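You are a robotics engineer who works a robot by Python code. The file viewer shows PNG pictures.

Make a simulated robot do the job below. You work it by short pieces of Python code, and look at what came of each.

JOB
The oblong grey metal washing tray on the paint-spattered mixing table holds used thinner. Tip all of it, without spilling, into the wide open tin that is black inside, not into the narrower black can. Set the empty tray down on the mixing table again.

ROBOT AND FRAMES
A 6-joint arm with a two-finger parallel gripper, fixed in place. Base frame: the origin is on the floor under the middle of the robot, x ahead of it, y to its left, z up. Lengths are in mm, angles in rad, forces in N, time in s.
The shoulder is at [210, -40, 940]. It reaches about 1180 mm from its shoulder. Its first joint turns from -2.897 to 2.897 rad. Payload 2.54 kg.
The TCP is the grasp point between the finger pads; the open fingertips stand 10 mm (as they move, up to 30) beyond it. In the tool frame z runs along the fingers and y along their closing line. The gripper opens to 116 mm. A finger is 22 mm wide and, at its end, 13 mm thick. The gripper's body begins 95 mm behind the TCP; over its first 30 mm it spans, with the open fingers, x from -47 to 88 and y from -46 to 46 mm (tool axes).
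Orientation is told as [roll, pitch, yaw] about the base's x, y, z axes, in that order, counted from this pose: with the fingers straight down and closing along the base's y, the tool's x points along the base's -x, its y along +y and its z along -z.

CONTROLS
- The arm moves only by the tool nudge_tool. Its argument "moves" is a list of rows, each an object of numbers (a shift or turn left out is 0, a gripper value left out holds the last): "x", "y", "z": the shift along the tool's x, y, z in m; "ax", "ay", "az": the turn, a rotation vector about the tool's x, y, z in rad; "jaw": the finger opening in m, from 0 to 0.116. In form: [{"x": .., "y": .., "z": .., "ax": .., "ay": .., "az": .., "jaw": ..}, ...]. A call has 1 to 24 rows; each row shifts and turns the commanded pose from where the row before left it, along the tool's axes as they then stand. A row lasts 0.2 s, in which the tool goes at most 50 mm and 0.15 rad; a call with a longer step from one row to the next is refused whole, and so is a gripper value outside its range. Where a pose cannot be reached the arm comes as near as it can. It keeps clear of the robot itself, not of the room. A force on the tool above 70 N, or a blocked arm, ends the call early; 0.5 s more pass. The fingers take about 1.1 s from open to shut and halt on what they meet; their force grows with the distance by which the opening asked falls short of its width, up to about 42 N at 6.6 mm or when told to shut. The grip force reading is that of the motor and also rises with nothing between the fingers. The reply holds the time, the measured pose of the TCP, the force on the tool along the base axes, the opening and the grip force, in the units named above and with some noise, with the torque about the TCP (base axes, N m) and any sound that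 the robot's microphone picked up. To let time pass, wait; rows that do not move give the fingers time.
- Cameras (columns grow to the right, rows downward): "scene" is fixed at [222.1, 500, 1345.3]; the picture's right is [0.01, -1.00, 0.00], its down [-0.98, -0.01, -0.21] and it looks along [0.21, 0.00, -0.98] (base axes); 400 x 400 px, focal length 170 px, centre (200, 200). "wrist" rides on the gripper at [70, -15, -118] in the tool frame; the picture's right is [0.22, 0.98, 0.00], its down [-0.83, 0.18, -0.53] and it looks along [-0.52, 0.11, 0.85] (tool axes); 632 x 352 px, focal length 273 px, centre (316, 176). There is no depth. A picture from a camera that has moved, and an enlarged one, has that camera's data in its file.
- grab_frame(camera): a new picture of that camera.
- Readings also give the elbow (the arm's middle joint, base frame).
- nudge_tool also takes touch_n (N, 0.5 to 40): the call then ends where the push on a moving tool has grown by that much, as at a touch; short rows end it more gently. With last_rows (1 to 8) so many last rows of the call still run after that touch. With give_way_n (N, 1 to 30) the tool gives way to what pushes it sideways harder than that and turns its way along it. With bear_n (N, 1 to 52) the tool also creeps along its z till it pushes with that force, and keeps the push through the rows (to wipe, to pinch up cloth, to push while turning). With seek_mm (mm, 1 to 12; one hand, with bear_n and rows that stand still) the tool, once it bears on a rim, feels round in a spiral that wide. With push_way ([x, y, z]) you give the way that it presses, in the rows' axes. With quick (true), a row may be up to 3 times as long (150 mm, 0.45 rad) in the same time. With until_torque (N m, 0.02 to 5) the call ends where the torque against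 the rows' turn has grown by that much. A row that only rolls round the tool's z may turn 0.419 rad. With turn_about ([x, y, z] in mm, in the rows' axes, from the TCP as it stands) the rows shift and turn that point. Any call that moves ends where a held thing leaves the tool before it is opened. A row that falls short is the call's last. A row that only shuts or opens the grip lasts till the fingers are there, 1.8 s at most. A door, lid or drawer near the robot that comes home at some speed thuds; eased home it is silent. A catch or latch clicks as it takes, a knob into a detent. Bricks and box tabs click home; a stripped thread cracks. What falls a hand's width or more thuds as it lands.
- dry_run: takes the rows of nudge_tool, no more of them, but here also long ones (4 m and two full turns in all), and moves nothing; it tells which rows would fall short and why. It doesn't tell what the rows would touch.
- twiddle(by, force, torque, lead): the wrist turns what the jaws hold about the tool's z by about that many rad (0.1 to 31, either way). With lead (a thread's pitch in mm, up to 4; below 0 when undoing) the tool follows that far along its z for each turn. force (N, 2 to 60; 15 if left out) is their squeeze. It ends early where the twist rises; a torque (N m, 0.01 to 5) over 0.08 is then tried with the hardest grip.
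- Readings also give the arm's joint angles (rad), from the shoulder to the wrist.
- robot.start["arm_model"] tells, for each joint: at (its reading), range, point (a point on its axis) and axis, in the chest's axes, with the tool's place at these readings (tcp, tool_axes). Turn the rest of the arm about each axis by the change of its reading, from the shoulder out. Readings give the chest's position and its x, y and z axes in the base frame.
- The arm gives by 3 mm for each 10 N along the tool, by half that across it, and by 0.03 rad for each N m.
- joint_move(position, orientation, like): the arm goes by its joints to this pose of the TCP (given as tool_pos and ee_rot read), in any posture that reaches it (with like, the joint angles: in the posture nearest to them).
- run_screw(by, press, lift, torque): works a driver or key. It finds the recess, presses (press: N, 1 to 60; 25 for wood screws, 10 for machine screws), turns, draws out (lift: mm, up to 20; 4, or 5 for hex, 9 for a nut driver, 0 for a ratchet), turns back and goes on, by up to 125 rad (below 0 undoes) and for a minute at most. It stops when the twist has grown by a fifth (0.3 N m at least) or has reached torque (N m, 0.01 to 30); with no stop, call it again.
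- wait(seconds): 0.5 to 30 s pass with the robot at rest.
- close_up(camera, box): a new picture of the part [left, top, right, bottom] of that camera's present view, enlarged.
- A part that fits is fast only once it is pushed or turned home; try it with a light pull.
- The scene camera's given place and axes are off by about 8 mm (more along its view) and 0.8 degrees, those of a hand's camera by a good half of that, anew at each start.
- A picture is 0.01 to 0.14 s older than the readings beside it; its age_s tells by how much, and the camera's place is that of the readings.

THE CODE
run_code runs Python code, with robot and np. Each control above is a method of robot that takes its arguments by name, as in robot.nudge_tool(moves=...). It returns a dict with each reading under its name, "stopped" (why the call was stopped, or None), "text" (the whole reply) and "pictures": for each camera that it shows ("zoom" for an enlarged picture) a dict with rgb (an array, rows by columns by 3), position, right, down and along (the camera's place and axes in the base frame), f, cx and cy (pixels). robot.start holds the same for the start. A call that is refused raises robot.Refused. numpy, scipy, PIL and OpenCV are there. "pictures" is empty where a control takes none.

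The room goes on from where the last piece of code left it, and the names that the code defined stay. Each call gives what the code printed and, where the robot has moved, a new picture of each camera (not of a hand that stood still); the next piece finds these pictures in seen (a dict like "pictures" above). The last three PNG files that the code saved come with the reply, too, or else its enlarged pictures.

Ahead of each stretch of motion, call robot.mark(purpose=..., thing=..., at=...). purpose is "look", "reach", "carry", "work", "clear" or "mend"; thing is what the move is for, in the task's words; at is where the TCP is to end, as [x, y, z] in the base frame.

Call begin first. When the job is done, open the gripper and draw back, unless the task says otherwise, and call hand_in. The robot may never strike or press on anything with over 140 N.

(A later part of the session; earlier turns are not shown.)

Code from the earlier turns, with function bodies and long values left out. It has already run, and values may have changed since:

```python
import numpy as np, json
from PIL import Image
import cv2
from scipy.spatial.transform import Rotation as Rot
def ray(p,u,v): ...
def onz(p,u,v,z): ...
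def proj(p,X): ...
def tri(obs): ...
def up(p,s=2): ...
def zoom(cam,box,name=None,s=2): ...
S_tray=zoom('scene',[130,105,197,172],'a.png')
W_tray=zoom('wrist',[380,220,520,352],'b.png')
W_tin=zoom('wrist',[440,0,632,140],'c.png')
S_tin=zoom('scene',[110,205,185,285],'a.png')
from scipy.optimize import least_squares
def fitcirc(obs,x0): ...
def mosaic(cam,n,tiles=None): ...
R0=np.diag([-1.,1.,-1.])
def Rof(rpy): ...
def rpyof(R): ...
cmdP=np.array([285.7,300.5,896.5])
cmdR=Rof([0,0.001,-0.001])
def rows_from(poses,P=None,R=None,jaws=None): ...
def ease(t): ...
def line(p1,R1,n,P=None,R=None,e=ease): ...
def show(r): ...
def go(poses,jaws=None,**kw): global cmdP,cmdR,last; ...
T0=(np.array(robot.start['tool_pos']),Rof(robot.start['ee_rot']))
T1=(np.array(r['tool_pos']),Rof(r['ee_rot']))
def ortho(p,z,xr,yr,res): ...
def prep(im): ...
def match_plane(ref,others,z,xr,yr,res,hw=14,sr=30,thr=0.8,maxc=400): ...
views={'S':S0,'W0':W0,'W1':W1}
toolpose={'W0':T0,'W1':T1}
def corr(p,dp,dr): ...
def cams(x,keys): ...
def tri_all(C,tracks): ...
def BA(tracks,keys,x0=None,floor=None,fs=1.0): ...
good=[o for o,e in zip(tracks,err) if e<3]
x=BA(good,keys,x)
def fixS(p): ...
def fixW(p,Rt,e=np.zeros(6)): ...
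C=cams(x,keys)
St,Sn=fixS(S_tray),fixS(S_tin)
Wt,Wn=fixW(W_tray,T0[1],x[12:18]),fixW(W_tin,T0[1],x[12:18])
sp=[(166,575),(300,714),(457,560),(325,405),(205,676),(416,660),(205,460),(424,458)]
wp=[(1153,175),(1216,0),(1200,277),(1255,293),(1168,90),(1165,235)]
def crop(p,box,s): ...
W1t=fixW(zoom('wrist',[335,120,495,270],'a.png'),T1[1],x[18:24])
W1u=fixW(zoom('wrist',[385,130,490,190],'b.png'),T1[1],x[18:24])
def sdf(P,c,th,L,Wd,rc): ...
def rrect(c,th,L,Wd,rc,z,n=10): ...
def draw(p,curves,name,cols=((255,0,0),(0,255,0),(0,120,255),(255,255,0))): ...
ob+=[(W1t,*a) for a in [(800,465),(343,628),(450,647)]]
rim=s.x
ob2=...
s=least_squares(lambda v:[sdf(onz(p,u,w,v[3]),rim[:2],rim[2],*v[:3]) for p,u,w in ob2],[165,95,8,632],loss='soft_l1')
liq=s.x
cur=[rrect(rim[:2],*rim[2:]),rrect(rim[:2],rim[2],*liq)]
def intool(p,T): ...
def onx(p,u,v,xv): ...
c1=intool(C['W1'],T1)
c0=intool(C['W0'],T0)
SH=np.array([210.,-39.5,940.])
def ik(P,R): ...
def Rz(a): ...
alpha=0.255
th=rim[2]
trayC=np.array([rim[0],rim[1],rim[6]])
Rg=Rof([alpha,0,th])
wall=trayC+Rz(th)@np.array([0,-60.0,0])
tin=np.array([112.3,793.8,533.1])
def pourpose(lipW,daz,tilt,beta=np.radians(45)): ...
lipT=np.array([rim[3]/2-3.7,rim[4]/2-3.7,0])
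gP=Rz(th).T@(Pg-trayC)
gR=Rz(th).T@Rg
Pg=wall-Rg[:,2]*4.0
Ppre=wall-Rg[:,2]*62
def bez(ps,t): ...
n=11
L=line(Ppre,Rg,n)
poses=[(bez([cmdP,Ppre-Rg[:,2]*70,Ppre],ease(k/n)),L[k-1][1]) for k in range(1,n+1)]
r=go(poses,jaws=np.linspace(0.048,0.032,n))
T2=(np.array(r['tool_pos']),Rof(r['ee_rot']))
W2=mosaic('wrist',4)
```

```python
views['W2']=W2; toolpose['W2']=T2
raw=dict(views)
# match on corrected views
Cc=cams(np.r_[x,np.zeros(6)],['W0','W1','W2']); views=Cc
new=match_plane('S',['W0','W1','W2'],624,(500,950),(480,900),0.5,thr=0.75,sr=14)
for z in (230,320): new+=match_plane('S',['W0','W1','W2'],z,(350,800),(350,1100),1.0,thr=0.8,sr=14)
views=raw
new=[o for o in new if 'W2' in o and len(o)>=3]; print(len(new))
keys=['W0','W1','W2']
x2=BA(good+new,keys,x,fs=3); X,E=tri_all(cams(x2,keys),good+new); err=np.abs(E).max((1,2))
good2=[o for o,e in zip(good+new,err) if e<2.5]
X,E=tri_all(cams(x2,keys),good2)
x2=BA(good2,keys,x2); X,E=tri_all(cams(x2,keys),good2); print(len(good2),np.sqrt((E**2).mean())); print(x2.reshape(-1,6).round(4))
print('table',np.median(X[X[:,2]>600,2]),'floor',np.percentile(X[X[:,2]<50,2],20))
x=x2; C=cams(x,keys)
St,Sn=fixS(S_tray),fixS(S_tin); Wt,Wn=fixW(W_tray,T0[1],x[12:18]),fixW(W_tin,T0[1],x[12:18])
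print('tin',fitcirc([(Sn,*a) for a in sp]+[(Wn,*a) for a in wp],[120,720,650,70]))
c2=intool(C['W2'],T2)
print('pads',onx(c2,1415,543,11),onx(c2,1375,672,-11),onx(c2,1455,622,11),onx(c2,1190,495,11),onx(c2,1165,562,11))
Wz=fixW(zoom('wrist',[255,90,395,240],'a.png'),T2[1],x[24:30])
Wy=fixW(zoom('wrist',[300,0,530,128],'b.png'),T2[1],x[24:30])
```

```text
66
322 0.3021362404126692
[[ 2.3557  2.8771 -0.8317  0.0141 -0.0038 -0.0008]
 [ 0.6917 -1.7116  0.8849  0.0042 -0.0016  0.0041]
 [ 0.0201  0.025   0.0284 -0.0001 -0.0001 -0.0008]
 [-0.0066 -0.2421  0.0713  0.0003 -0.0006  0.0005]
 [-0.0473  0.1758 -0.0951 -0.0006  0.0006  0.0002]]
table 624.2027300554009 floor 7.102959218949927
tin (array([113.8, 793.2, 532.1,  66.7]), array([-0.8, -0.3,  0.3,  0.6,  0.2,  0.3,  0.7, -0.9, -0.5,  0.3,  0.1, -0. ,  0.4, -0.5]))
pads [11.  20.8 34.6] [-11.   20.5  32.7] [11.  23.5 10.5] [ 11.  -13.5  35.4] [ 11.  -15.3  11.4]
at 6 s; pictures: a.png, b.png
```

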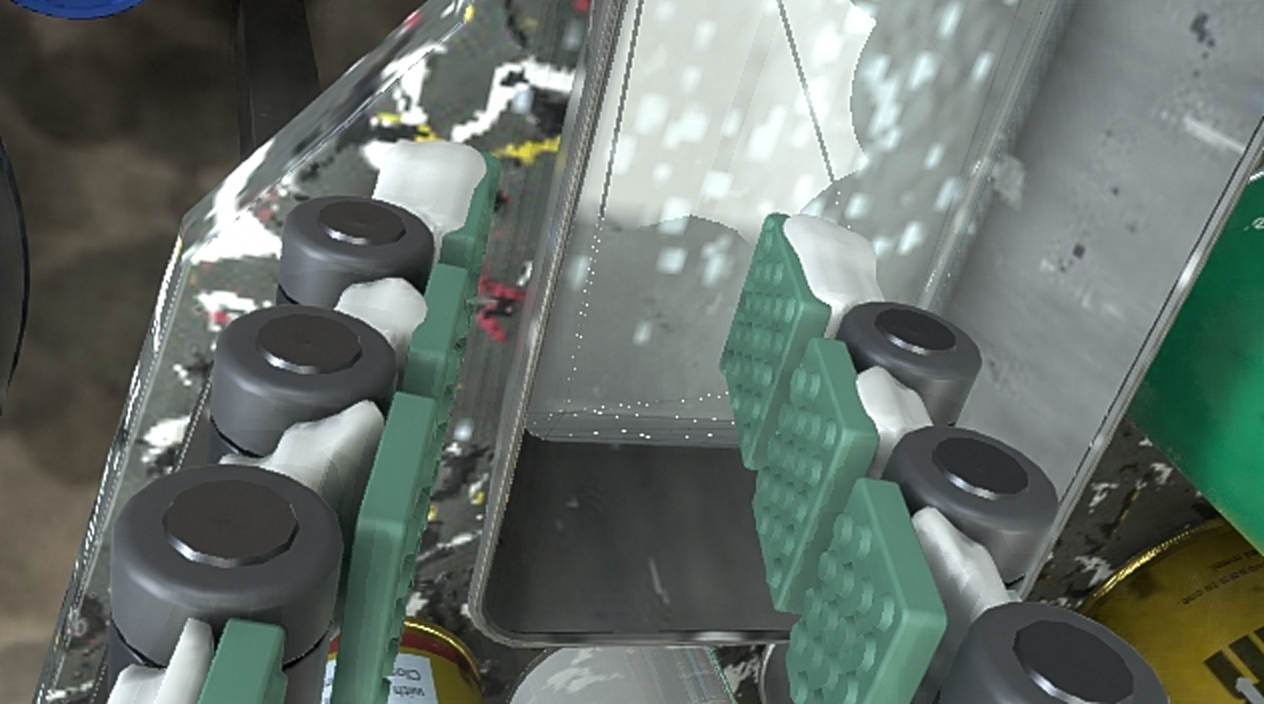

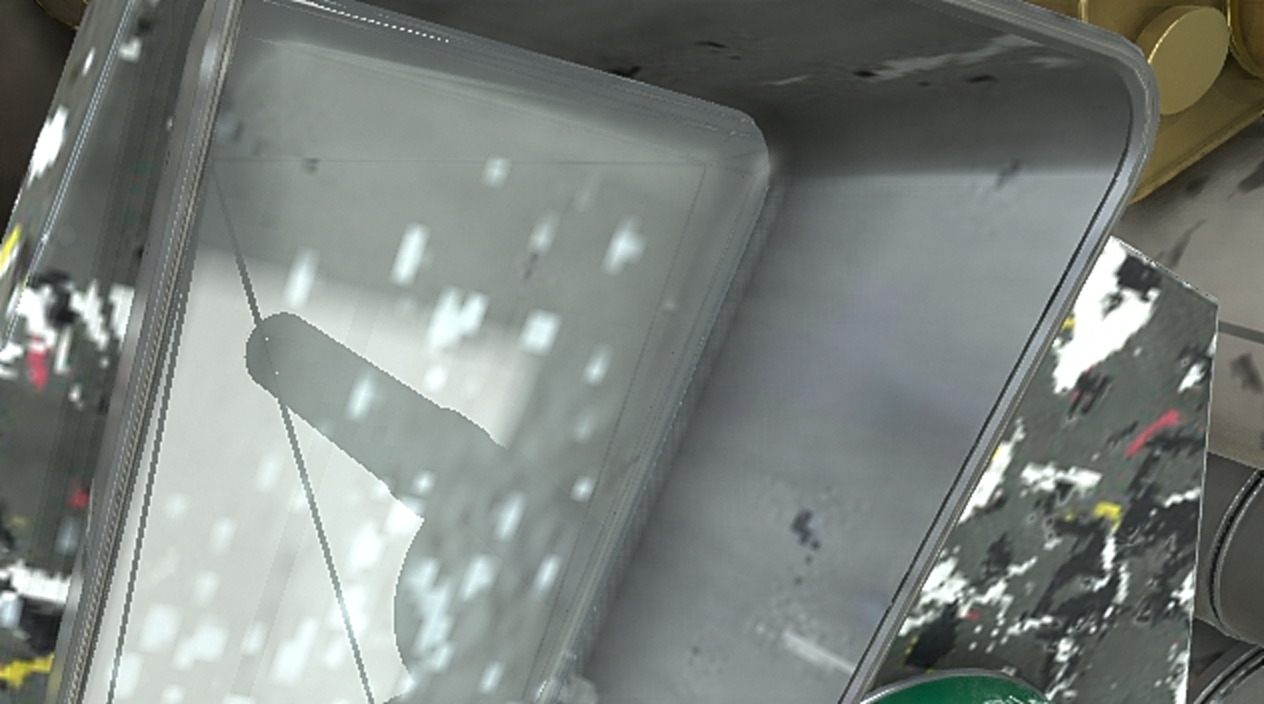

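```python
def onx_(p,u,v,xv):
    o,d=ray(p,u,v); return o+d*(xv-o[0])/d[0]
def fingerres(Cx):
    a=intool(Cx['W0'],T0); b=intool(Cx['W1'],T1); c=intool(Cx['W2'],T2)
    r=[(onx_(c,1415,543,11)[1]+onx_(c,1190,495,11)[1])/2/0.4,(onx_(b,1480,557,11)[1]+onx_(b,1122,484,11)[1])/2/0.4,(onx_(a,1745,670,11)[1]+onx_(a,825,485,11)[1])/2/0.6]
    r+=[(onx_(c,1415,543,11)[2]-onx_(c,1375,672,-11)[2])/1.5,((onx_(a,1745,670,11)[2]+onx_(a,825,485,11)[2])/2-10)/2]
    return np.array(r)
def BA2(tracks,keys,x0):
    sig=np.array([5,5,8,.01,.01,.01,3,3,3,.006,.006,.006]+[.6,.6,.6,.0015,.0015,.0015]*len(keys))
    def res(y):
        Cx=cams(y*sig,keys); X,E=tri_all(Cx,tracks); e=E.ravel(); e=np.sign(e)*np.sqrt(2*np.log1p(e*e/2))
        return np.concatenate([e,y,fingerres(Cx)])
    y0=np.zeros(len(sig)); y0[:len(x0)]=x0/sig[:len(x0)]
    return least_squares(res,y0).x*sig
x=BA2(good2,keys,x); C=cams(x,keys); X,E=tri_all(C,good2); print(np.sqrt((E**2).mean()),fingerres(C)); print(x.reshape(-1,6).round(4))
print('table',np.median(X[X[:,2]>600,2]),'floor',np.percentile(X[X[:,2]<50,2],20))
def repose(p,q):
    p=dict(p)
    for k in ('position','right','down','along'): p[k]=q[k]
    return p
St,Sn=repose(St,C['S']),repose(Sn,C['S']); Wt,Wn=repose(Wt,C['W0']),repose(Wn,C['W0']); W1t,W1u=repose(W1t,C['W1']),repose(W1u,C['W1']); Wz,Wy=repose(Wz,C['W2']),repose(Wy,C['W2'])
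tf=fitcirc([(Sn,*a) for a in sp]+[(Wn,*a) for a in wp],[120,720,650,70]); print('tin',tf); tin=tf[0][:3]
ob=[(St,*a) for a in [(229,260),(223,450),(218,600),(561,250),(560,450),(559,600),(300,171),(500,166),(300,656),(480,654)]]
ob+=[(Wt,*a) for a in [(550,541),(680,552),(466,528)]]
ob+=[(W1u,*a) for a in [(400,243),(800,311),(1000,347),(1098,385),(1060,550),(985,690),(150,213)]]
ob+=[(W1t,*a) for a in [(800,465),(343,628),(450,647)]]
ob+=[(Wz,*a) for a in [(590,10),(545,220),(500,440),(470,590),(485,630),(600,645),(750,645),(1200,275),(1110,455)]]
ob+=[(Wy,*a) for a in [(205,10),(130,350),(55,690),(1050,12),(1145,58),(1155,130),(1050,355),(865,700)]]
s=least_squares(lambda v:[sdf(onz(p,u,w,v[6]),v[:2],*v[2:6]) for p,u,w in ob],rim,loss='soft_l1')
rim=s.x; print(rim.round(3),s.fun.round(1))
ob2=[(St,*a) for a in [(303,350),(296,600),(400,285),(500,282),(539,350),(539,600)]]
ob2+=[(Wt,*a) for a in [(560,419),(640,424),(665,424),(700,372)]]+[(W1u,*a) for a in [(745,342),(565,695)]]+[(W1t,*a) for a in [(400,512),(450,519)]]+[(Wz,*a) for a in [(560,441),(720,449)]]+[(Wy,*a) for a in [(450,32),(700,100),(755,120),(768,190),(670,440),(575,670)]]
s=least_squares(lambda v:[sdf(onz(p,u,w,v[3]),rim[:2],rim[2],*v[:3]) for p,u,w in ob2],liq,loss='soft_l1'); liq=s.x; print(liq.round(2),s.fun.round(1))
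print('inner rim',[round(sdf(onz(p,u,w,rim[6]),rim[:2],*rim[2:6]),1) for p,u,w in [(Wy,240,10),(Wy,165,350),(Wy,85,700),(Wz,525,430),(Wy,1030,355),(Wz,600,632)]])
th=rim[2]; trayC=np.array([rim[0],rim[1],rim[6]])
wall=trayC+Rz(th)@np.array([0,-(rim[4]/2-2.5),0]); print(wall,'in tool',T2[1].T@(wall-T2[0]))
print('slope',np.arctan2(rim[4]/2-3.3-liq[1]/2,rim[6]-1-liq[3]))
```

```text
0.3025276704895936 [ 1.43949983 -1.9006747   0.76960586  0.12902396  0.07563118]
[[ 3.4944  2.9393 -3.9457  0.0113 -0.0049 -0.    ]
 [-1.3337 -3.0923  4.3295  0.007  -0.0026  0.0033]
 [-0.1683 -0.0092  0.2106 -0.     -0.0002 -0.0007]
 [-0.0753  0.3496 -0.1261  0.0002 -0.0007  0.0003]
 [ 0.3117 -0.373  -0.363  -0.0006  0.0007  0.0004]]
table 619.7111070031651 floor 3.0631220629504137
tin (array([115.5, 791.4, 526.4,  66.8]), array([-0.8, -0.3,  0.3,  0.6,  0.2,  0.4,  0.7, -0.9, -0.5,  0.3,  0.2,  0. ,  0.3, -0.5]))
[640.386 676.3     0.039 196.169 124.464  15.18  673.107] [-0.7 -1.1 -1.3 -0.2 -0.7 -1.2  0.9  0.1 -0.6  0.9 -0.3 -2.6 -0.3  0.3  0.2 -0.1  0.  -0.6  0.1 -0.2  1.3  0.5 -0.7  1.   0.8  0.3 -0.3 -0.1  0.3  0.9  0.1
  1.4  0.1  0.1  0.1 -0.3 -0.   0.1  0.5  0.2]
[165.32  92.61   9.05 625.22] [ 0.3  0.3  0.5  0.3  0.1  0.2  1.  -2.   0.3 -2.8 -0.3 -0.9 -0.4 -0.3  0.6  1.1 -0.5 -0.3 -0.7 -0.4  0.6  0.8]
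inner rim [np.float64(-3.5), np.float64(-4.0), np.float64(-4.2), np.float64(-3.7), np.float64(-2.7), np.float64(-3.2)]
[642.69794446 616.61269627 673.10733929] in tool [-4.07744816 -4.31944081 68.98563788]
slope 0.263063321615914
at 6 s; pictures: none, as the robot has not moved
```

```python
alpha=0.26; Rg=Rof([alpha,0,th])
wall=trayC+Rz(th)@np.array([0,-(rim[4]/2-1.8),0])
Pg=wall-Rg[:,2]*3.5
off=T2[0]+x[24:27]-cmdP; print('offset',off,'Pg',Pg)
robot.mark(purpose='reach',thing='grey metal washing tray',at=[float(v) for v in Pg])
n=7
r=go(line(Pg-off,Rg,n),jaws=np.linspace(0.032,0.024,n))
T3=(np.array(r['tool_pos']),Rof(r['ee_rot']))
W3=mosaic('wrist',3)
cur=[rrect(rim[:2],*rim[2:]),rrect(rim[:2],rim[2],*liq)]
draw(fixW(W3,T3[1]),cur,'W3d.png')
print(T3[1].T@(wall-T3[0]))
```

```text
offset [-0.59307275 -0.61129864  2.88494818] Pg [642.75986905 615.01411328 676.48970422]
{'stopped': None, 'clock': 8.1, 'tool_pos': [640.3, 616.1, 675.4], 'ee_rot': [0.263, 0.003, 0.041], 'contact_force': [-0.5, 0.1, -0.8], 'wrist_torque': [0.02, -0.01, 0.0], 'width': 23.5, 'finger_force': 0.1, 'joint angles': [-0.939, 0.946, 0.0, 2.381, 0.169, 1.365, 0.88]}
[-2.4222135  -0.87034208  2.13246002]
at 8 s; pictures: scene, wrist, W3d.png
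```

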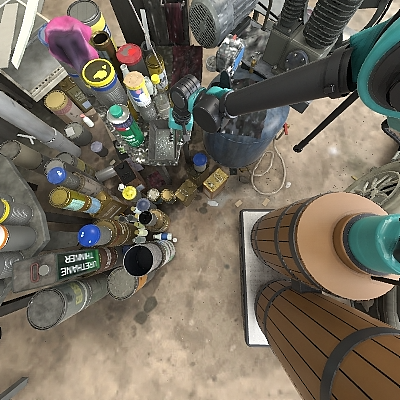

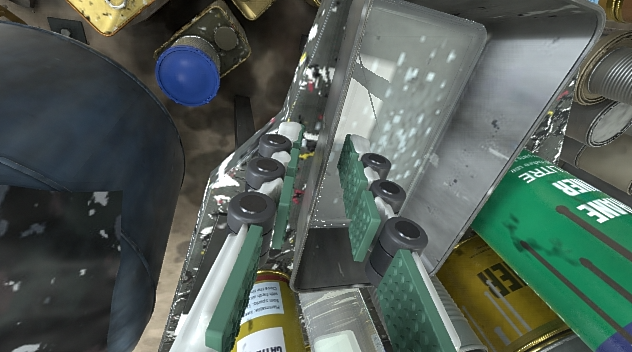

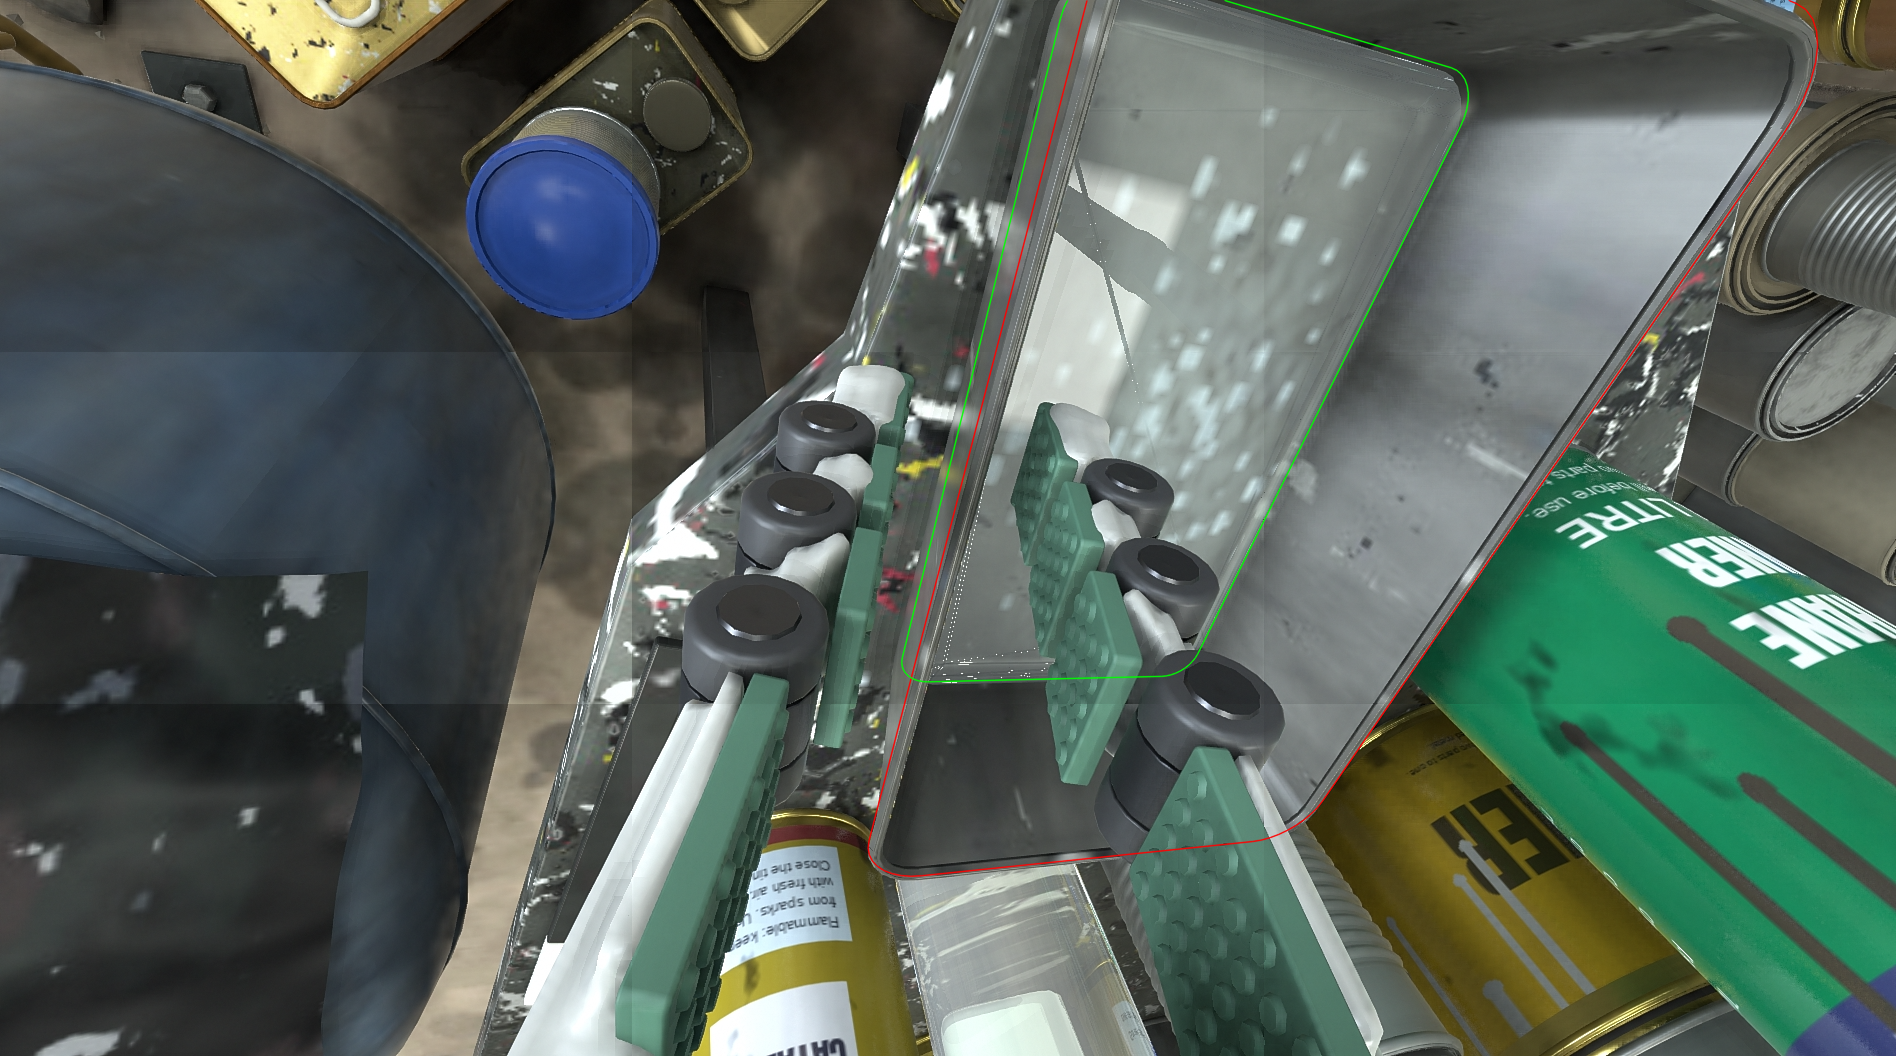

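View /workdir/runs/start0/W3d.png

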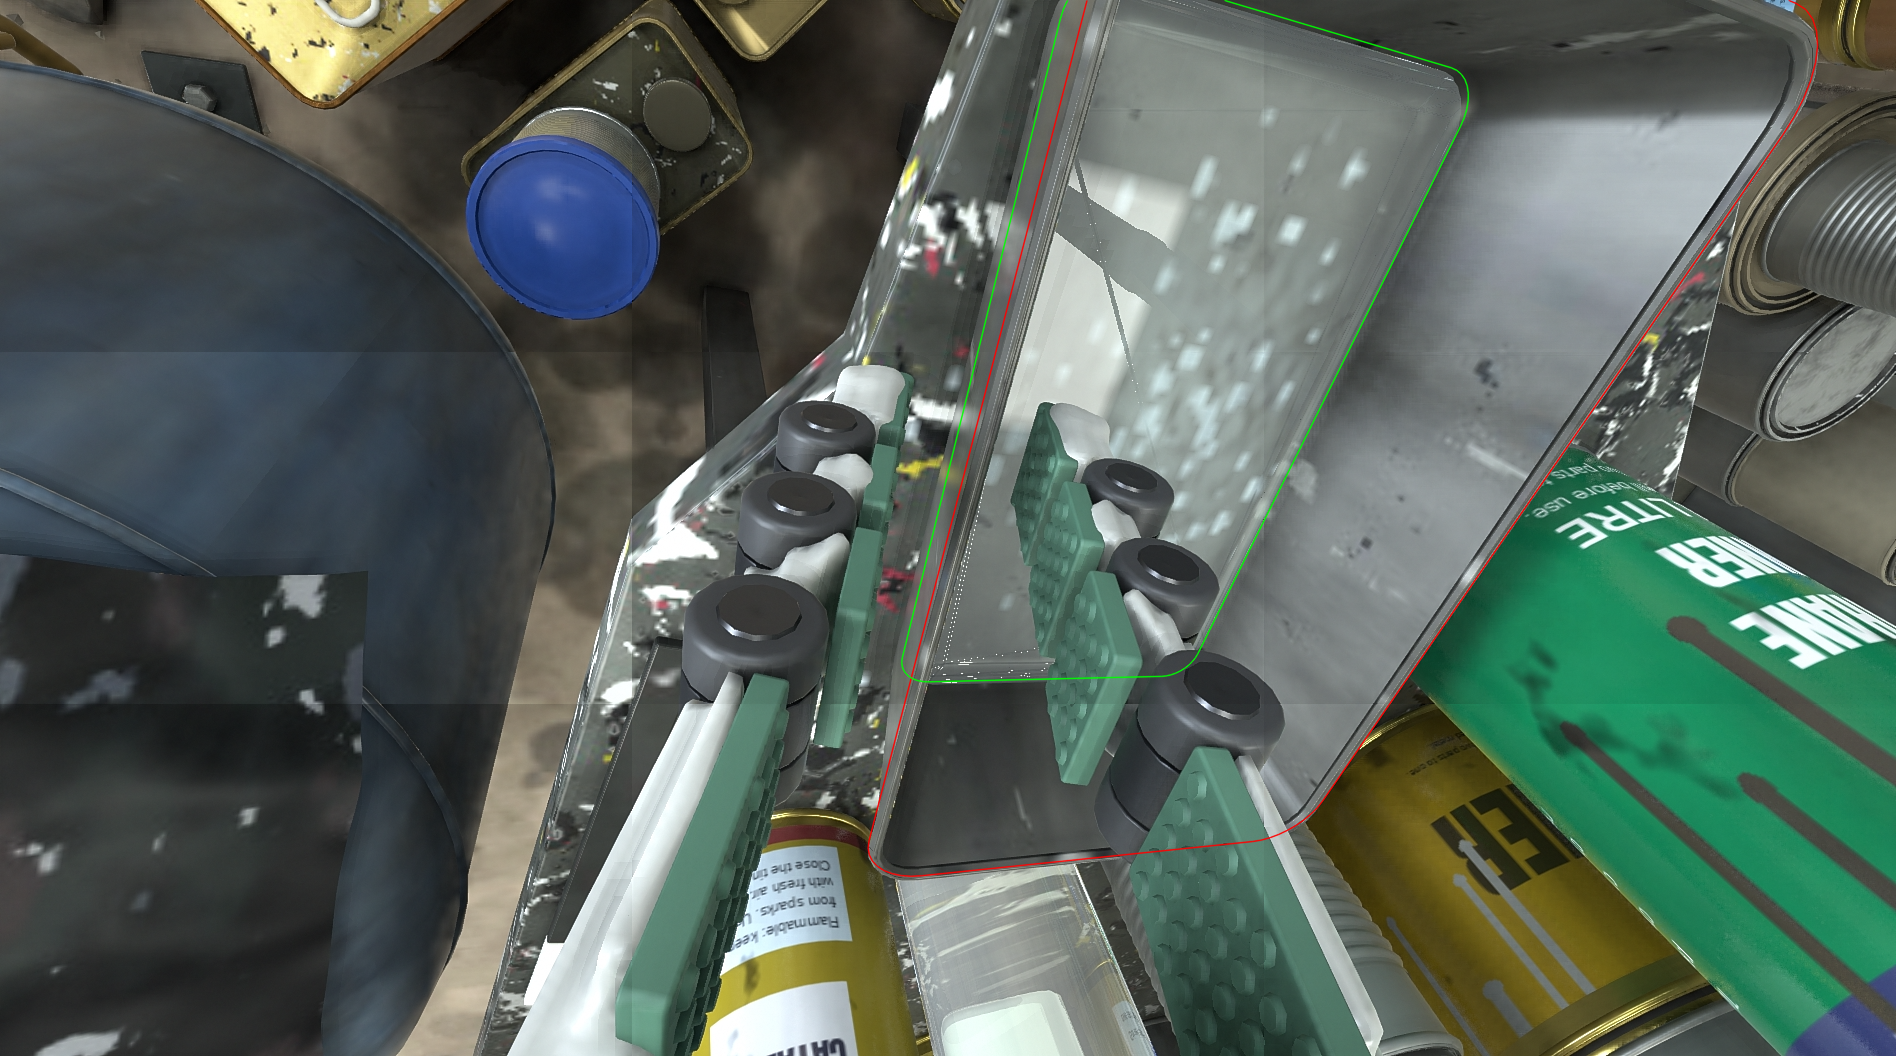

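```python
robot.mark(purpose='reach',thing='grey metal washing tray',at=[float(v) for v in Pg])
r=go([(cmdP,cmdR)]*4,jaws=[0.012,0.0,0.0,0.0]); print(r['text'])
T4=(np.array(r['tool_pos']),Rof(r['ee_rot']))
W4=mosaic('wrist',3)
draw(fixW(W4,T4[1]),cur,'W4d.png')
```

```text
{'stopped': None, 'clock': 9.8, 'tool_pos': [641.0, 616.8, 675.7], 'ee_rot': [0.26, 0.004, 0.04], 'contact_force': [-0.7, -0.5, 0.4], 'wrist_torque': [-0.04, 0.01, -0.03], 'width': 3.2, 'finger_force': 38.5, 'joint angles': [-0.937, 0.946, 0.0, 2.379, 0.169, 1.37, 0.881]}
clock: 9.8
tool_pos: [641.0, 616.8, 675.7]
ee_rot: [0.26, 0.004, 0.04]
contact_force: [-0.7, -0.5, 0.4]
mean force: [0.04, 0.05, 0.05]
wrist_torque: [-0.04, 0.01, -0.03]
width: 3.2
finger_force: 38.5
joint angles: [-0.937, 0.946, 0.0, 2.379, 0.169, 1.37, 0.881]
elbow: [423.6, 251.9, 1199.5]
joints allow a turn about the tool's z of: [2.094, -3.84]
chest position: [210.6, 0.8, 939.4]
chest axes: [[1.0, 0.0, -0.0008], [0.0, 1.0, -0.0017], [0.0008, 0.0017, 1.0]]
at 10 s; pictures: scene, wrist, W4d.png
```

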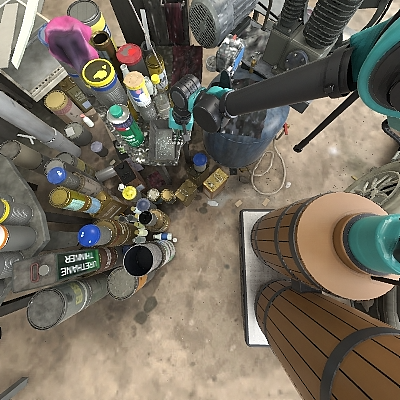

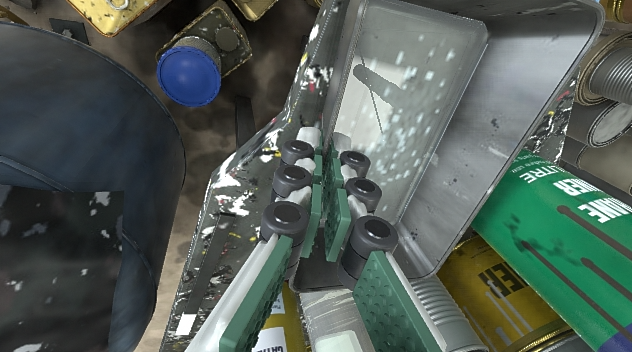

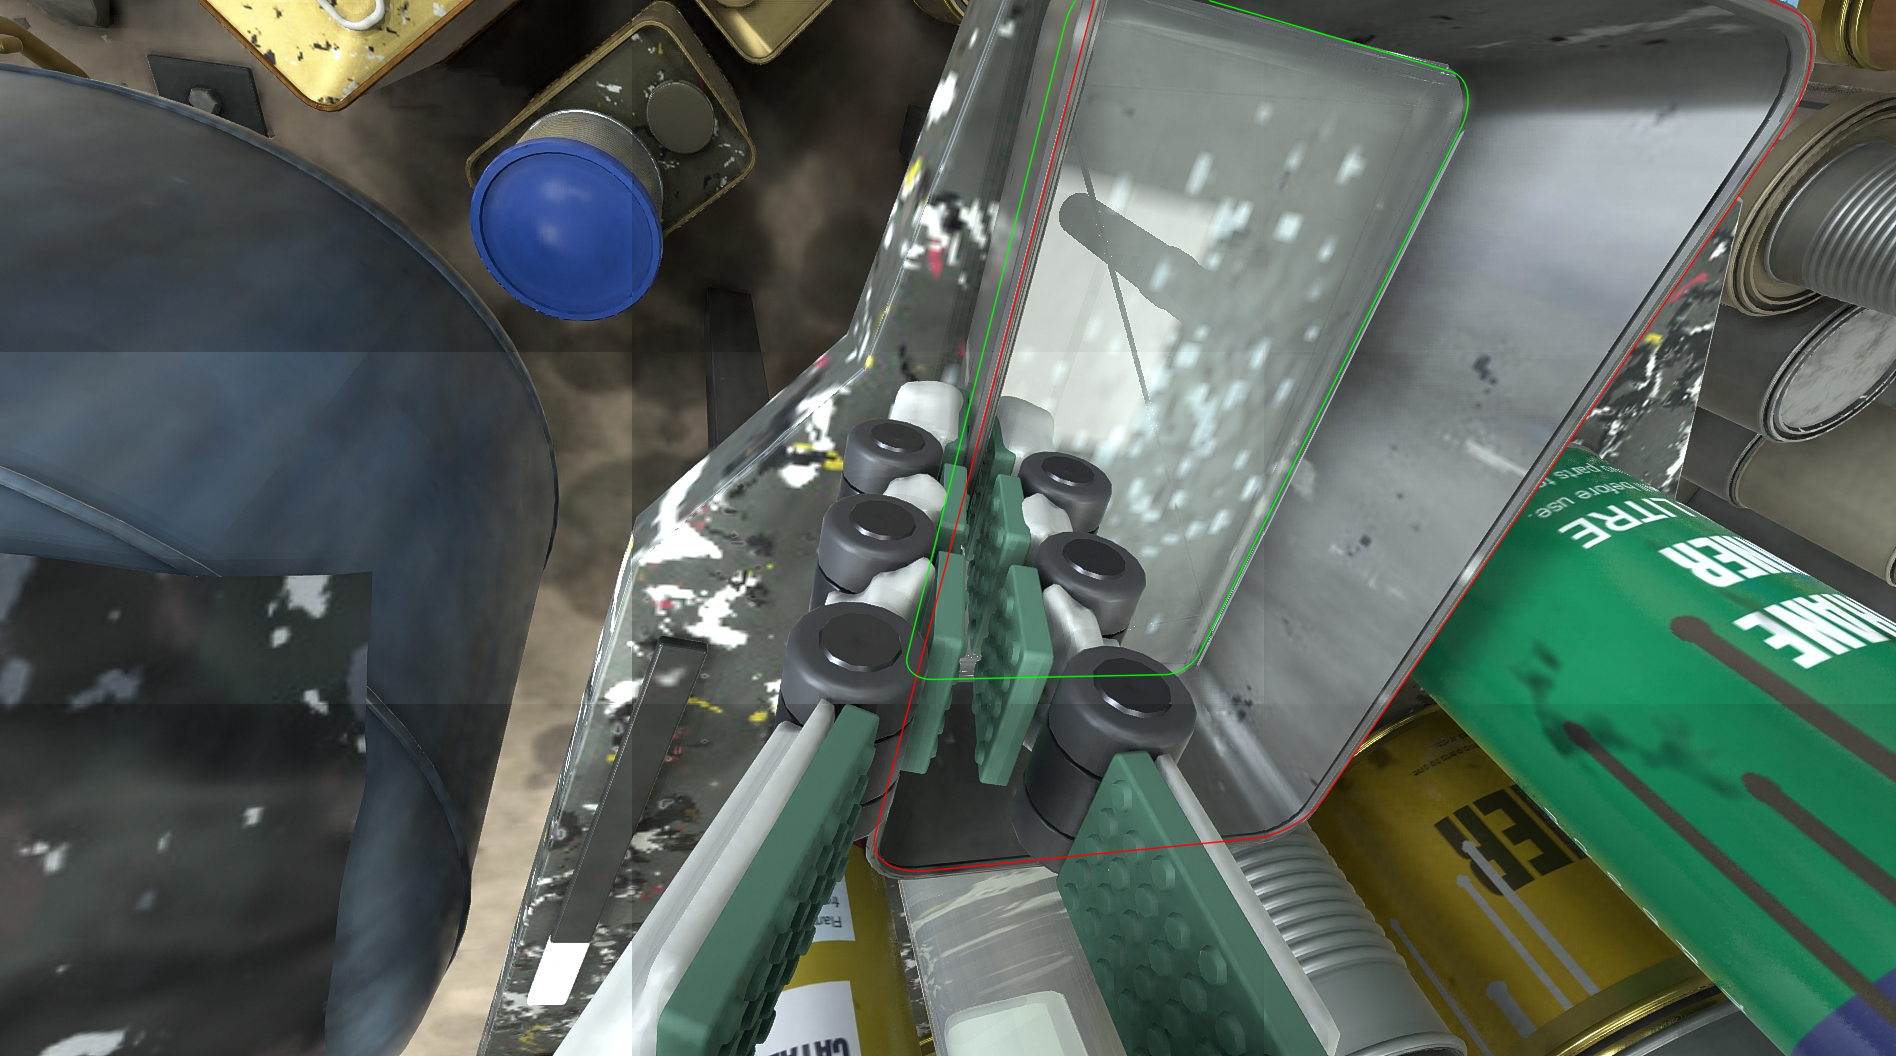

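```python
graspCmd=(cmdP.copy(),cmdR.copy())
off=(T3[0]+T4[0])/2-cmdP; print(off)
tgt=cmdP+np.array([-8,-4,45])
robot.mark(purpose='carry',thing='grey metal washing tray',at=[float(v) for v in tgt+off])
n=8
poses=[(bez([cmdP,cmdP+[0,0,30],tgt],ease(k/n)),cmdR) for k in range(1,n+1)]
r=go(poses+[poses[-1]]*3); print(r['text'])
T5=(np.array(r['tool_pos']),Rof(r['ee_rot']))
W5=mosaic('wrist',3)
cur5=[c+(T5[0]-T4[0]) for c in cur]
draw(fixW(W5,T5[1]),cur5,'W5d.png')
```

```text
[-2.7029418   0.82458808  1.94524396]
{'stopped': None, 'clock': 12.1, 'tool_pos': [632.7, 614.8, 720.9], 'ee_rot': [0.26, 0.005, 0.042], 'contact_force': [-0.2, 0.3, -1.0], 'wrist_torque': [-0.07, 0.0, 0.02], 'width': 3.2, 'finger_force': 38.7, 'joint angles': [-0.944, 0.864, 0.0, 2.323, 0.168, 1.368, 0.887]}
clock: 12.1
tool_pos: [632.7, 614.8, 720.9]
ee_rot: [0.26, 0.005, 0.042]
contact_force: [-0.2, 0.3, -1.0]
mean force: [0.37, 0.57, -1.4]
wrist_torque: [-0.07, 0.0, 0.02]
width: 3.2
finger_force: 38.7
joint angles: [-0.944, 0.864, 0.0, 2.323, 0.168, 1.368, 0.887]
elbow: [407.9, 234.0, 1230.3]
joints allow a turn about the tool's z of: [2.094, -3.84]
chest position: [210.6, 0.8, 939.4]
chest axes: [[1.0, 0.0, -0.0008], [0.0, 1.0, -0.0017], [0.0008, 0.0017, 1.0]]
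at 12 s; pictures: scene, wrist, W5d.png
```

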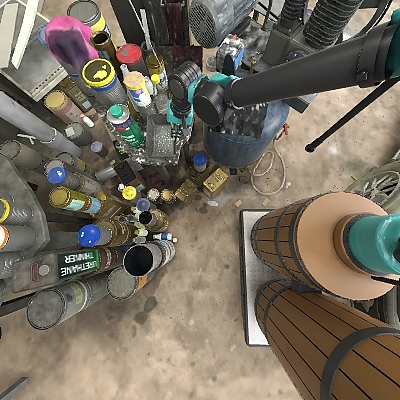

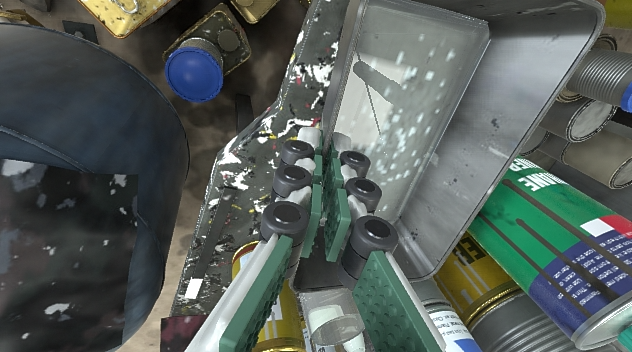

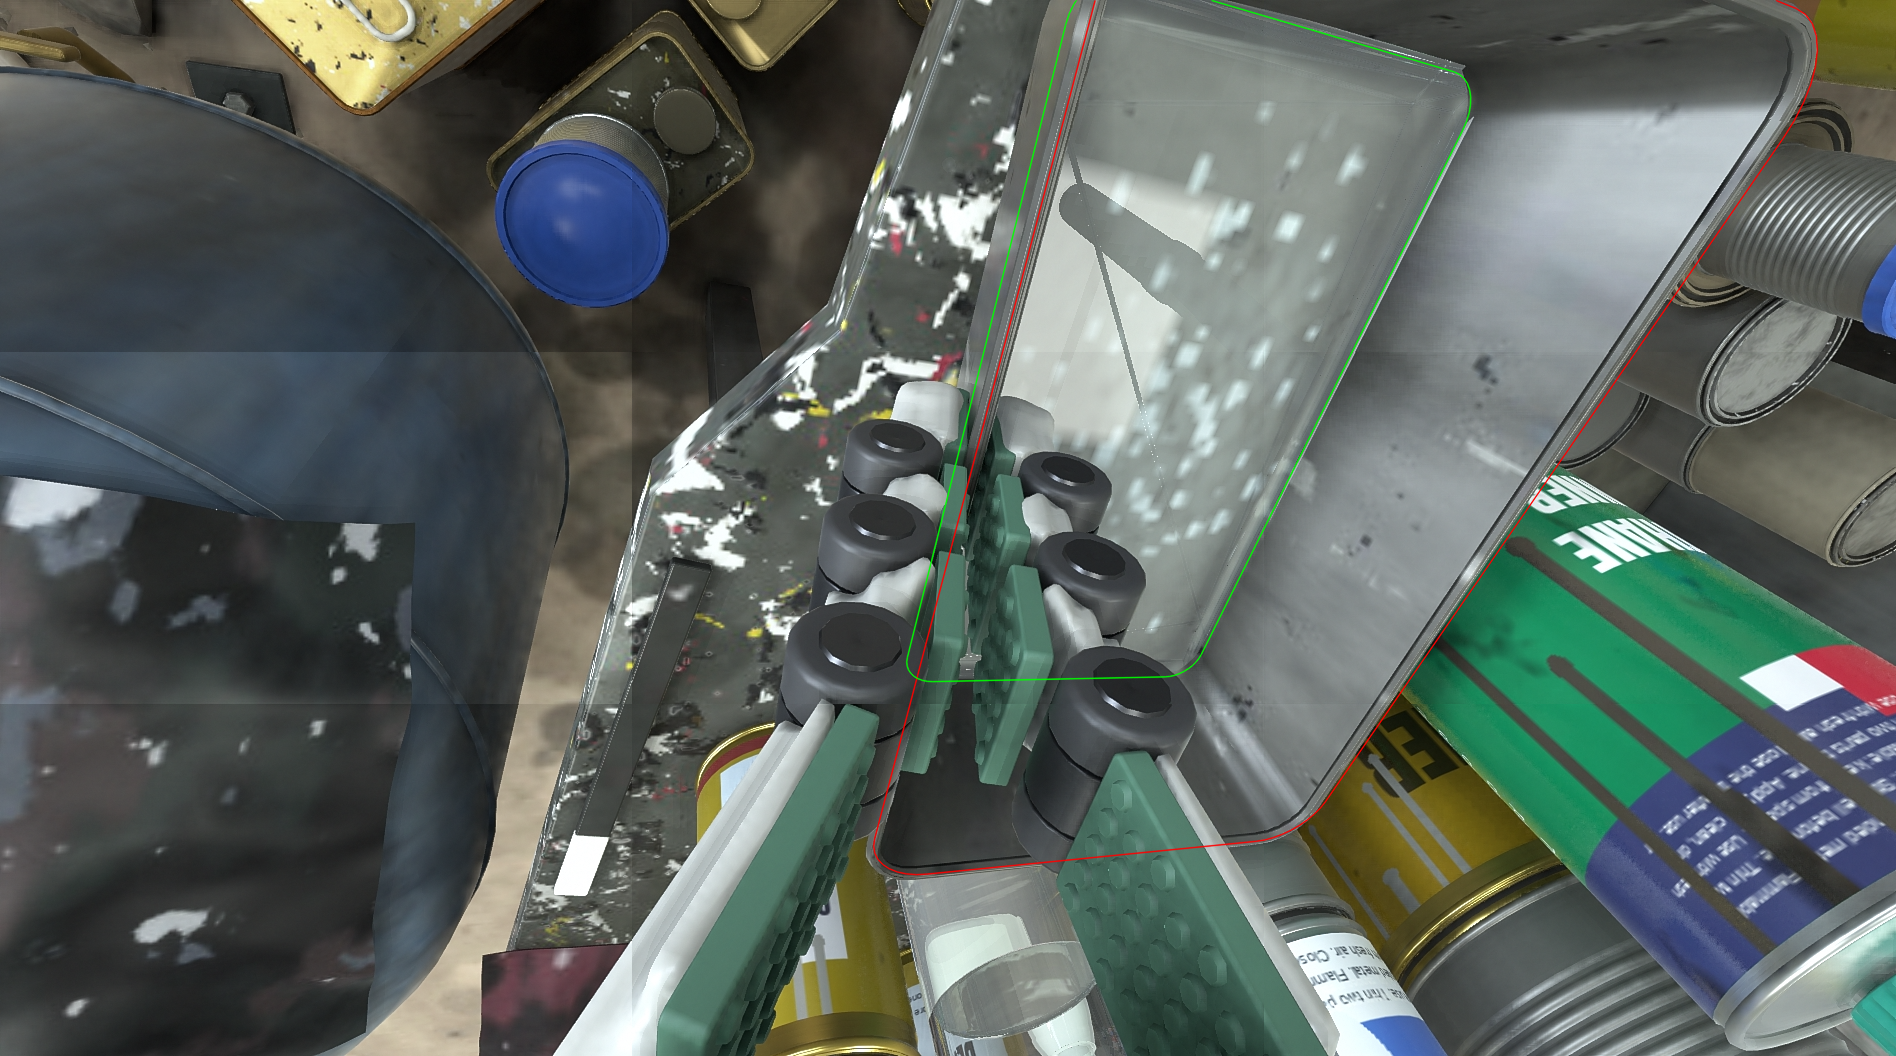

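```python
Pm=(T3[0]+T4[0])/2
gP=Rz(th).T@(Pm-trayC); gR=Rz(th).T@Rg
rc=rim[5]; lipT=np.array([rim[3]/2-rc*0.293-1,rim[4]/2-rc*0.293-1,0]); print(gP,lipT)
H=rim[6]-619.7
def dense(c,n=6):
    c=np.vstack([c,c[:1]]); return np.vstack([a+(b-a)*t for a,b in zip(c[:-1],c[1:]) for t in np.linspace(0,1,max(1,int(np.linalg.norm(b-a)/5)),endpoint=False)])
shell=np.vstack([dense(rrect(np.zeros(2),0,rim[3]-28*t,rim[4]-28*t,rc-6*t,-H*t)) for t in np.linspace(0,1,8)])
aa=np.linspace(0,2*np.pi,120); tinrim=tin+np.c_[70*np.cos(aa),70*np.sin(aa),0*aa]
DAZ=np.radians(-10); dvec=np.array([np.cos(DAZ),np.sin(DAZ),0])
from scipy.interpolate import PchipInterpolator
lipH=PchipInterpolator([0,15,30,45,60,75,110],[76,66,53,41,31,26,26])
lipD=PchipInterpolator([0,30,60,110],[-8,-8,-6,-2])
def PP(t): return pourpose(tin+dvec*float(lipD(t))+[0,0,float(lipH(t))],DAZ,np.radians(t))
for t in (0,10,15,20,30,45,60,75,90,100,105):
    P,R,Ct,Rt=PP(t); pts=Ct+shell@Rt.T
    print(t,P.round(0),ik(P,R),'low',(pts[:,2].min()-tin[2]).round(0),'rimdist',np.linalg.norm(pts[:,None]-tinrim[None],axis=2).min().round(0),'ymax',pts[:,1].max().round(0))
# tilt at which the thinner reaches the lip
g=np.stack(np.meshgrid(np.arange(-97,97,1.5),np.arange(-62,62,1.5),np.arange(-H+2.5,0,1.0),indexing='ij'),-1).reshape(-1,3)
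hw=np.stack([rim[3]/2-3.5+g[:,2]*0.268,rim[4]/2-3.5+g[:,2]*0.268],1); q=np.abs(g[:,:2])-hw+10
ins=g[(np.linalg.norm(np.maximum(q,0),axis=1)+np.minimum(q.max(1),0)-10)<0]
for t in (15,20,25,30,35,40,45,50,55,60,65,70):
    Rt=PP(t)[3]; print(t,round(((ins-(lipT-[2,2,0]))@Rt[2]<0).sum()*2.25/1000,1),end='; ')
P1,R1,_,_=PP(12)
n=24
def mj(t): return t**3*(10-15*t+6*t*t)
P0=cmdP+off; carry=[]
for k in range(1,n+1):
    s_=0.5*ease(k/n)+0.5*mj(k/n)
    p=bez([P0,P0+[-180,0,12],P1+[170,-70,70],P1],s_)
    yw=th+(DAZ-np.radians(45)-th)*ease(np.clip((s_-0.08)/0.92,0,1)); tl=np.radians(12)*ease(np.clip((s_-0.6)/0.4,0,1))
    Rt=Rz(yw)@Rot.from_rotvec(tl*np.array([-1,1,0])/np.sqrt(2)).as_matrix()
    carry.append((p-off,Rt@gR))
    pts=p-Rt@gP+shell@Rt.T
    print(k,p.round(0),'low',pts[:,2].min().round(0),'green',(np.hypot(pts[:,0]-671,pts[:,1]-819).min()-42).round(0),'tin',np.linalg.norm(pts[:,None]-tinrim[None],axis=2).min().round(0),'step',np.linalg.norm(carry[-1][0]-(carry[-2][0] if k>1 else cmdP)).round(0))
print(np.abs(carry[-1][1]-R1).max())
test=carry[1::2]+[(PP(t)[0]-off,PP(t)[1]) for t in range(20,106,8)]
print(robot.dry_run(moves=rows_from(test))['text'])
```

```text
[ -2.05270731 -59.81549751   2.44266071] [92.63676743 56.78444793  0.        ]
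0 [-42. 803. 605.] [-1.931  1.309  2.142 -0.252  1.507  2.899] low 23.0 rimdist 23.0 ymax 946.0
10 [-40. 803. 624.] [-1.885  1.219  2.186 -0.097  1.415  2.869] low 20.0 rimdist 25.0 ymax 946.0
15 [-37. 802. 633.] [-1.86   1.182  2.208 -0.015  1.374  2.845] low 19.0 rimdist 25.0 ymax 945.0
20 [-33. 802. 642.] [-1.832  1.151  2.23   0.07   1.336  2.816] low 17.0 rimdist 25.0 ymax 945.0
30 [-21. 800. 656.] [-1.773  1.105  2.278  0.249  1.278  2.745] low 15.0 rimdist 23.0 ymax 943.0
45 [  3. 795. 675.] [-1.675  1.074  2.352  0.537  1.237  2.616] low 15.0 rimdist 20.0 ymax 939.0
60 [ 35. 790. 688.] [-1.574  1.095  2.429  0.831  1.255  2.495] low 18.0 rimdist 21.0 ymax 934.0
75 [ 72. 783. 697.] [-1.479  1.159  2.5    1.115  1.314  2.41 ] low 25.0 rimdist 29.0 ymax 929.0
90 [112. 776. 702.] [-1.399  1.261  2.557  1.385  1.386  2.374] low 25.0 rimdist 44.0 ymax 922.0
100 [138. 772. 699.] [-1.357  1.35   2.586  1.559  1.427  2.373] low 25.0 rimdist 53.0 ymax 918.0
105 [151. 769. 696.] [-1.34   1.4    2.597  1.646  1.444  2.378] low 25.0 rimdist 57.0 ymax 916.0
15 401.3; 20 257.1; 25 161.4; 30 102.9; 35 65.8; 40 42.5; 45 27.2; 50 16.8; 55 9.9; 60 5.2; 65 2.1; 70 0.3; 1 [631. 612. 721.] low 665.0 green 41.0 tin 393.0 step 2.0
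2 [626. 613. 721.] low 665.0 green 41.0 tin 388.0 step 5.0
3 [616. 613. 721.] low 666.0 green 40.0 tin 380.0 step 10.0
4 [602. 614. 722.] low 666.0 green 39.0 tin 366.0 step 15.0
5 [582. 615. 723.] low 667.0 green 37.0 tin 348.0 step 20.0
6 [556. 618. 723.] low 667.0 green 40.0 tin 325.0 step 26.0
7 [524. 623. 723.] low 667.0 green 51.0 tin 298.0 step 32.0
8 [486. 630. 721.] low 666.0 green 71.0 tin 268.0 step 38.0
9 [443. 640. 719.] low 663.0 green 98.0 tin 234.0 step 44.0
10 [396. 652. 716.] low 660.0 green 132.0 tin 200.0 step 49.0
11 [345. 666. 711.] low 655.0 green 170.0 tin 166.0 step 53.0
12 [293. 681. 705.] low 649.0 green 211.0 tin 134.0 step 55.0
13 [241. 698. 698.] low 642.0 green 254.0 tin 116.0 step 55.0
14 [191. 715. 690.] low 633.0 green 298.0 tin 107.0 step 54.0
15 [144. 732. 681.] low 620.0 green 340.0 tin 98.0 step 50.0
16 [102. 747. 671.] low 605.0 green 380.0 tin 82.0 step 46.0
17 [ 66. 761. 662.] low 591.0 green 416.0 tin 65.0 step 40.0
18 [ 35. 773. 654.] low 577.0 green 447.0 tin 56.0 step 34.0
19 [ 10. 783. 646.] low 567.0 green 472.0 tin 49.0 step 28.0
20 [ -9. 791. 639.] low 558.0 green 491.0 tin 40.0 step 22.0
21 [-23. 796. 634.] low 552.0 green 505.0 tin 33.0 step 16.0
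22 [-32. 800. 631.] low 548.0 green 514.0 tin 28.0 step 10.0
23 [-37. 802. 629.] low 546.0 green 519.0 tin 26.0 step 6.0
24 [-38. 803. 628.] low 546.0 green 520.0 tin 25.0 step 2.0
1.1102230246251565e-16
every row is in reach
at 12 s; pictures: scene, wrist
```

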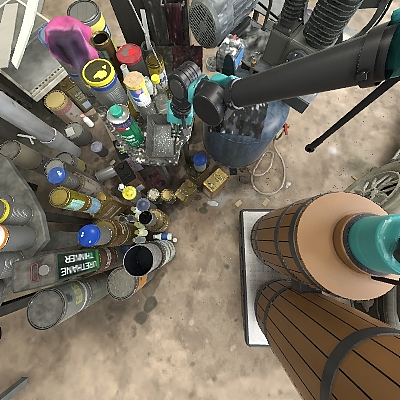

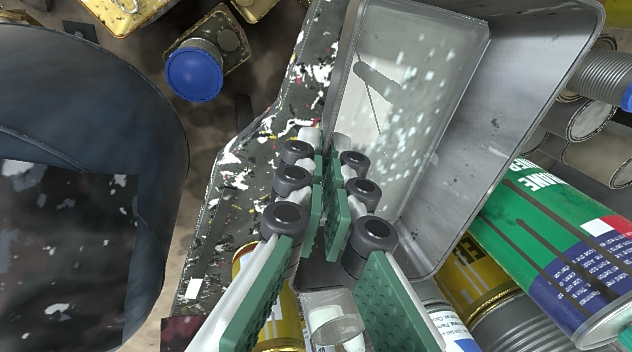

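```python
k=2000/1932
for z in (380,400,430): print(z,'thinner can foot',[onz(C['S'],u*k,v*k,z).round(0) for u,v in [(478,1205),(485,1293)]])
for z in (600,640,680): print(z,'top',[onz(C['S'],u*k,v*k,z).round(0) for u,v in [(272,1225),(278,1362)]])
print('paint can rim',fitcirc([(C['S'],u*k,v*k) for u,v in [(562,1125),(540,1080),(540,1170),(497,1058),(455,1075)]]+[(C['W0'],*a) for a in [(2398,440),(2440,345),(2500,290),(2440,515)]],[220,1080,400,84]))
for z in (550,600): print('gloss',onz(C['S'],312*k,1490*k,z).round(0))
def arcpath(ctrl,n,e=ease):
    ts=np.linspace(0,1,400); pts=np.array([bez(ctrl,t) for t in ts]); sl=np.r_[0,np.cumsum(np.linalg.norm(np.diff(pts,axis=0),axis=1))]; sl/=sl[-1]
    ss=[e(k/n) for k in range(1,n+1)]
    return [(bez(ctrl,np.interp(s,sl,ts)),s) for s in ss]
carry=[]
for p,s_ in arcpath([P0,P0+[-180,0,12],P1+[170,-70,70],P1],24,lambda t:0.5-0.5*np.cos(np.pi*t)):
    yw=th+(DAZ-np.radians(45)-th)*ease(np.clip((s_-0.08)/0.92,0,1)); tl=np.radians(12)*ease(np.clip((s_-0.5)/0.5,0,1))
    Rt=Rz(yw)@Rot.from_rotvec(tl*np.array([-1,1,0])/np.sqrt(2)).as_matrix(); carry.append((p-off,Rt@gR))
rows=rows_from(carry)
print([round(1000*np.linalg.norm([w['x'],w['y'],w['z']])) for w in rows],[round(np.linalg.norm([w['ax'],w['ay'],w['az']]),3) for w in rows])
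print(robot.dry_run(moves=rows)['text'])
```

```text
380 thinner can foot [array([ 152., 1066.,  380.]), array([  58., 1045.,  380.])]
400 thinner can foot [array([ 154., 1054.,  400.]), array([  62., 1034.,  400.])]
430 thinner can foot [array([ 156., 1036.,  430.]), array([  67., 1017.,  430.])]
600 top [array([ 150., 1115.,  600.]), array([  40., 1089.,  600.])]
640 top [array([ 154., 1082.,  640.]), array([  50., 1058.,  640.])]
680 top [array([ 158., 1049.,  680.]), array([  60., 1026.,  680.])]
paint can rim (array([ 237.1, 1085.6,  341.3,   83.5]), array([ 3.1, -4.1, -2.1,  1.4, -1.6, -1.9,  0.9,  1.1,  3.2]))
gloss [ -75. 1080.  550.]
gloss [ -56. 1043.  600.]
[3, 9, 15, 21, 26, 31, 35, 39, 42, 44, 46, 46, 46, 46, 44, 42, 39, 35, 31, 26, 21, 15, 9, 3] [np.float64(0.0), np.float64(0.0), np.float64(0.0), np.float64(0.0), np.float64(0.002), np.float64(0.013), np.float64(0.028), np.float64(0.046), np.float64(0.065), np.float64(0.082), np.float64(0.095), np.float64(0.103), np.float64(0.107), np.float64(0.106), np.float64(0.1), np.float64(0.088), np.float64(0.073), np.float64(0.056), np.float64(0.039), np.float64(0.024), np.float64(0.012), np.float64(0.005), np.float64(0.001), np.float64(0.0)]
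every row is in reach
at 12 s; pictures: scene, wrist
```

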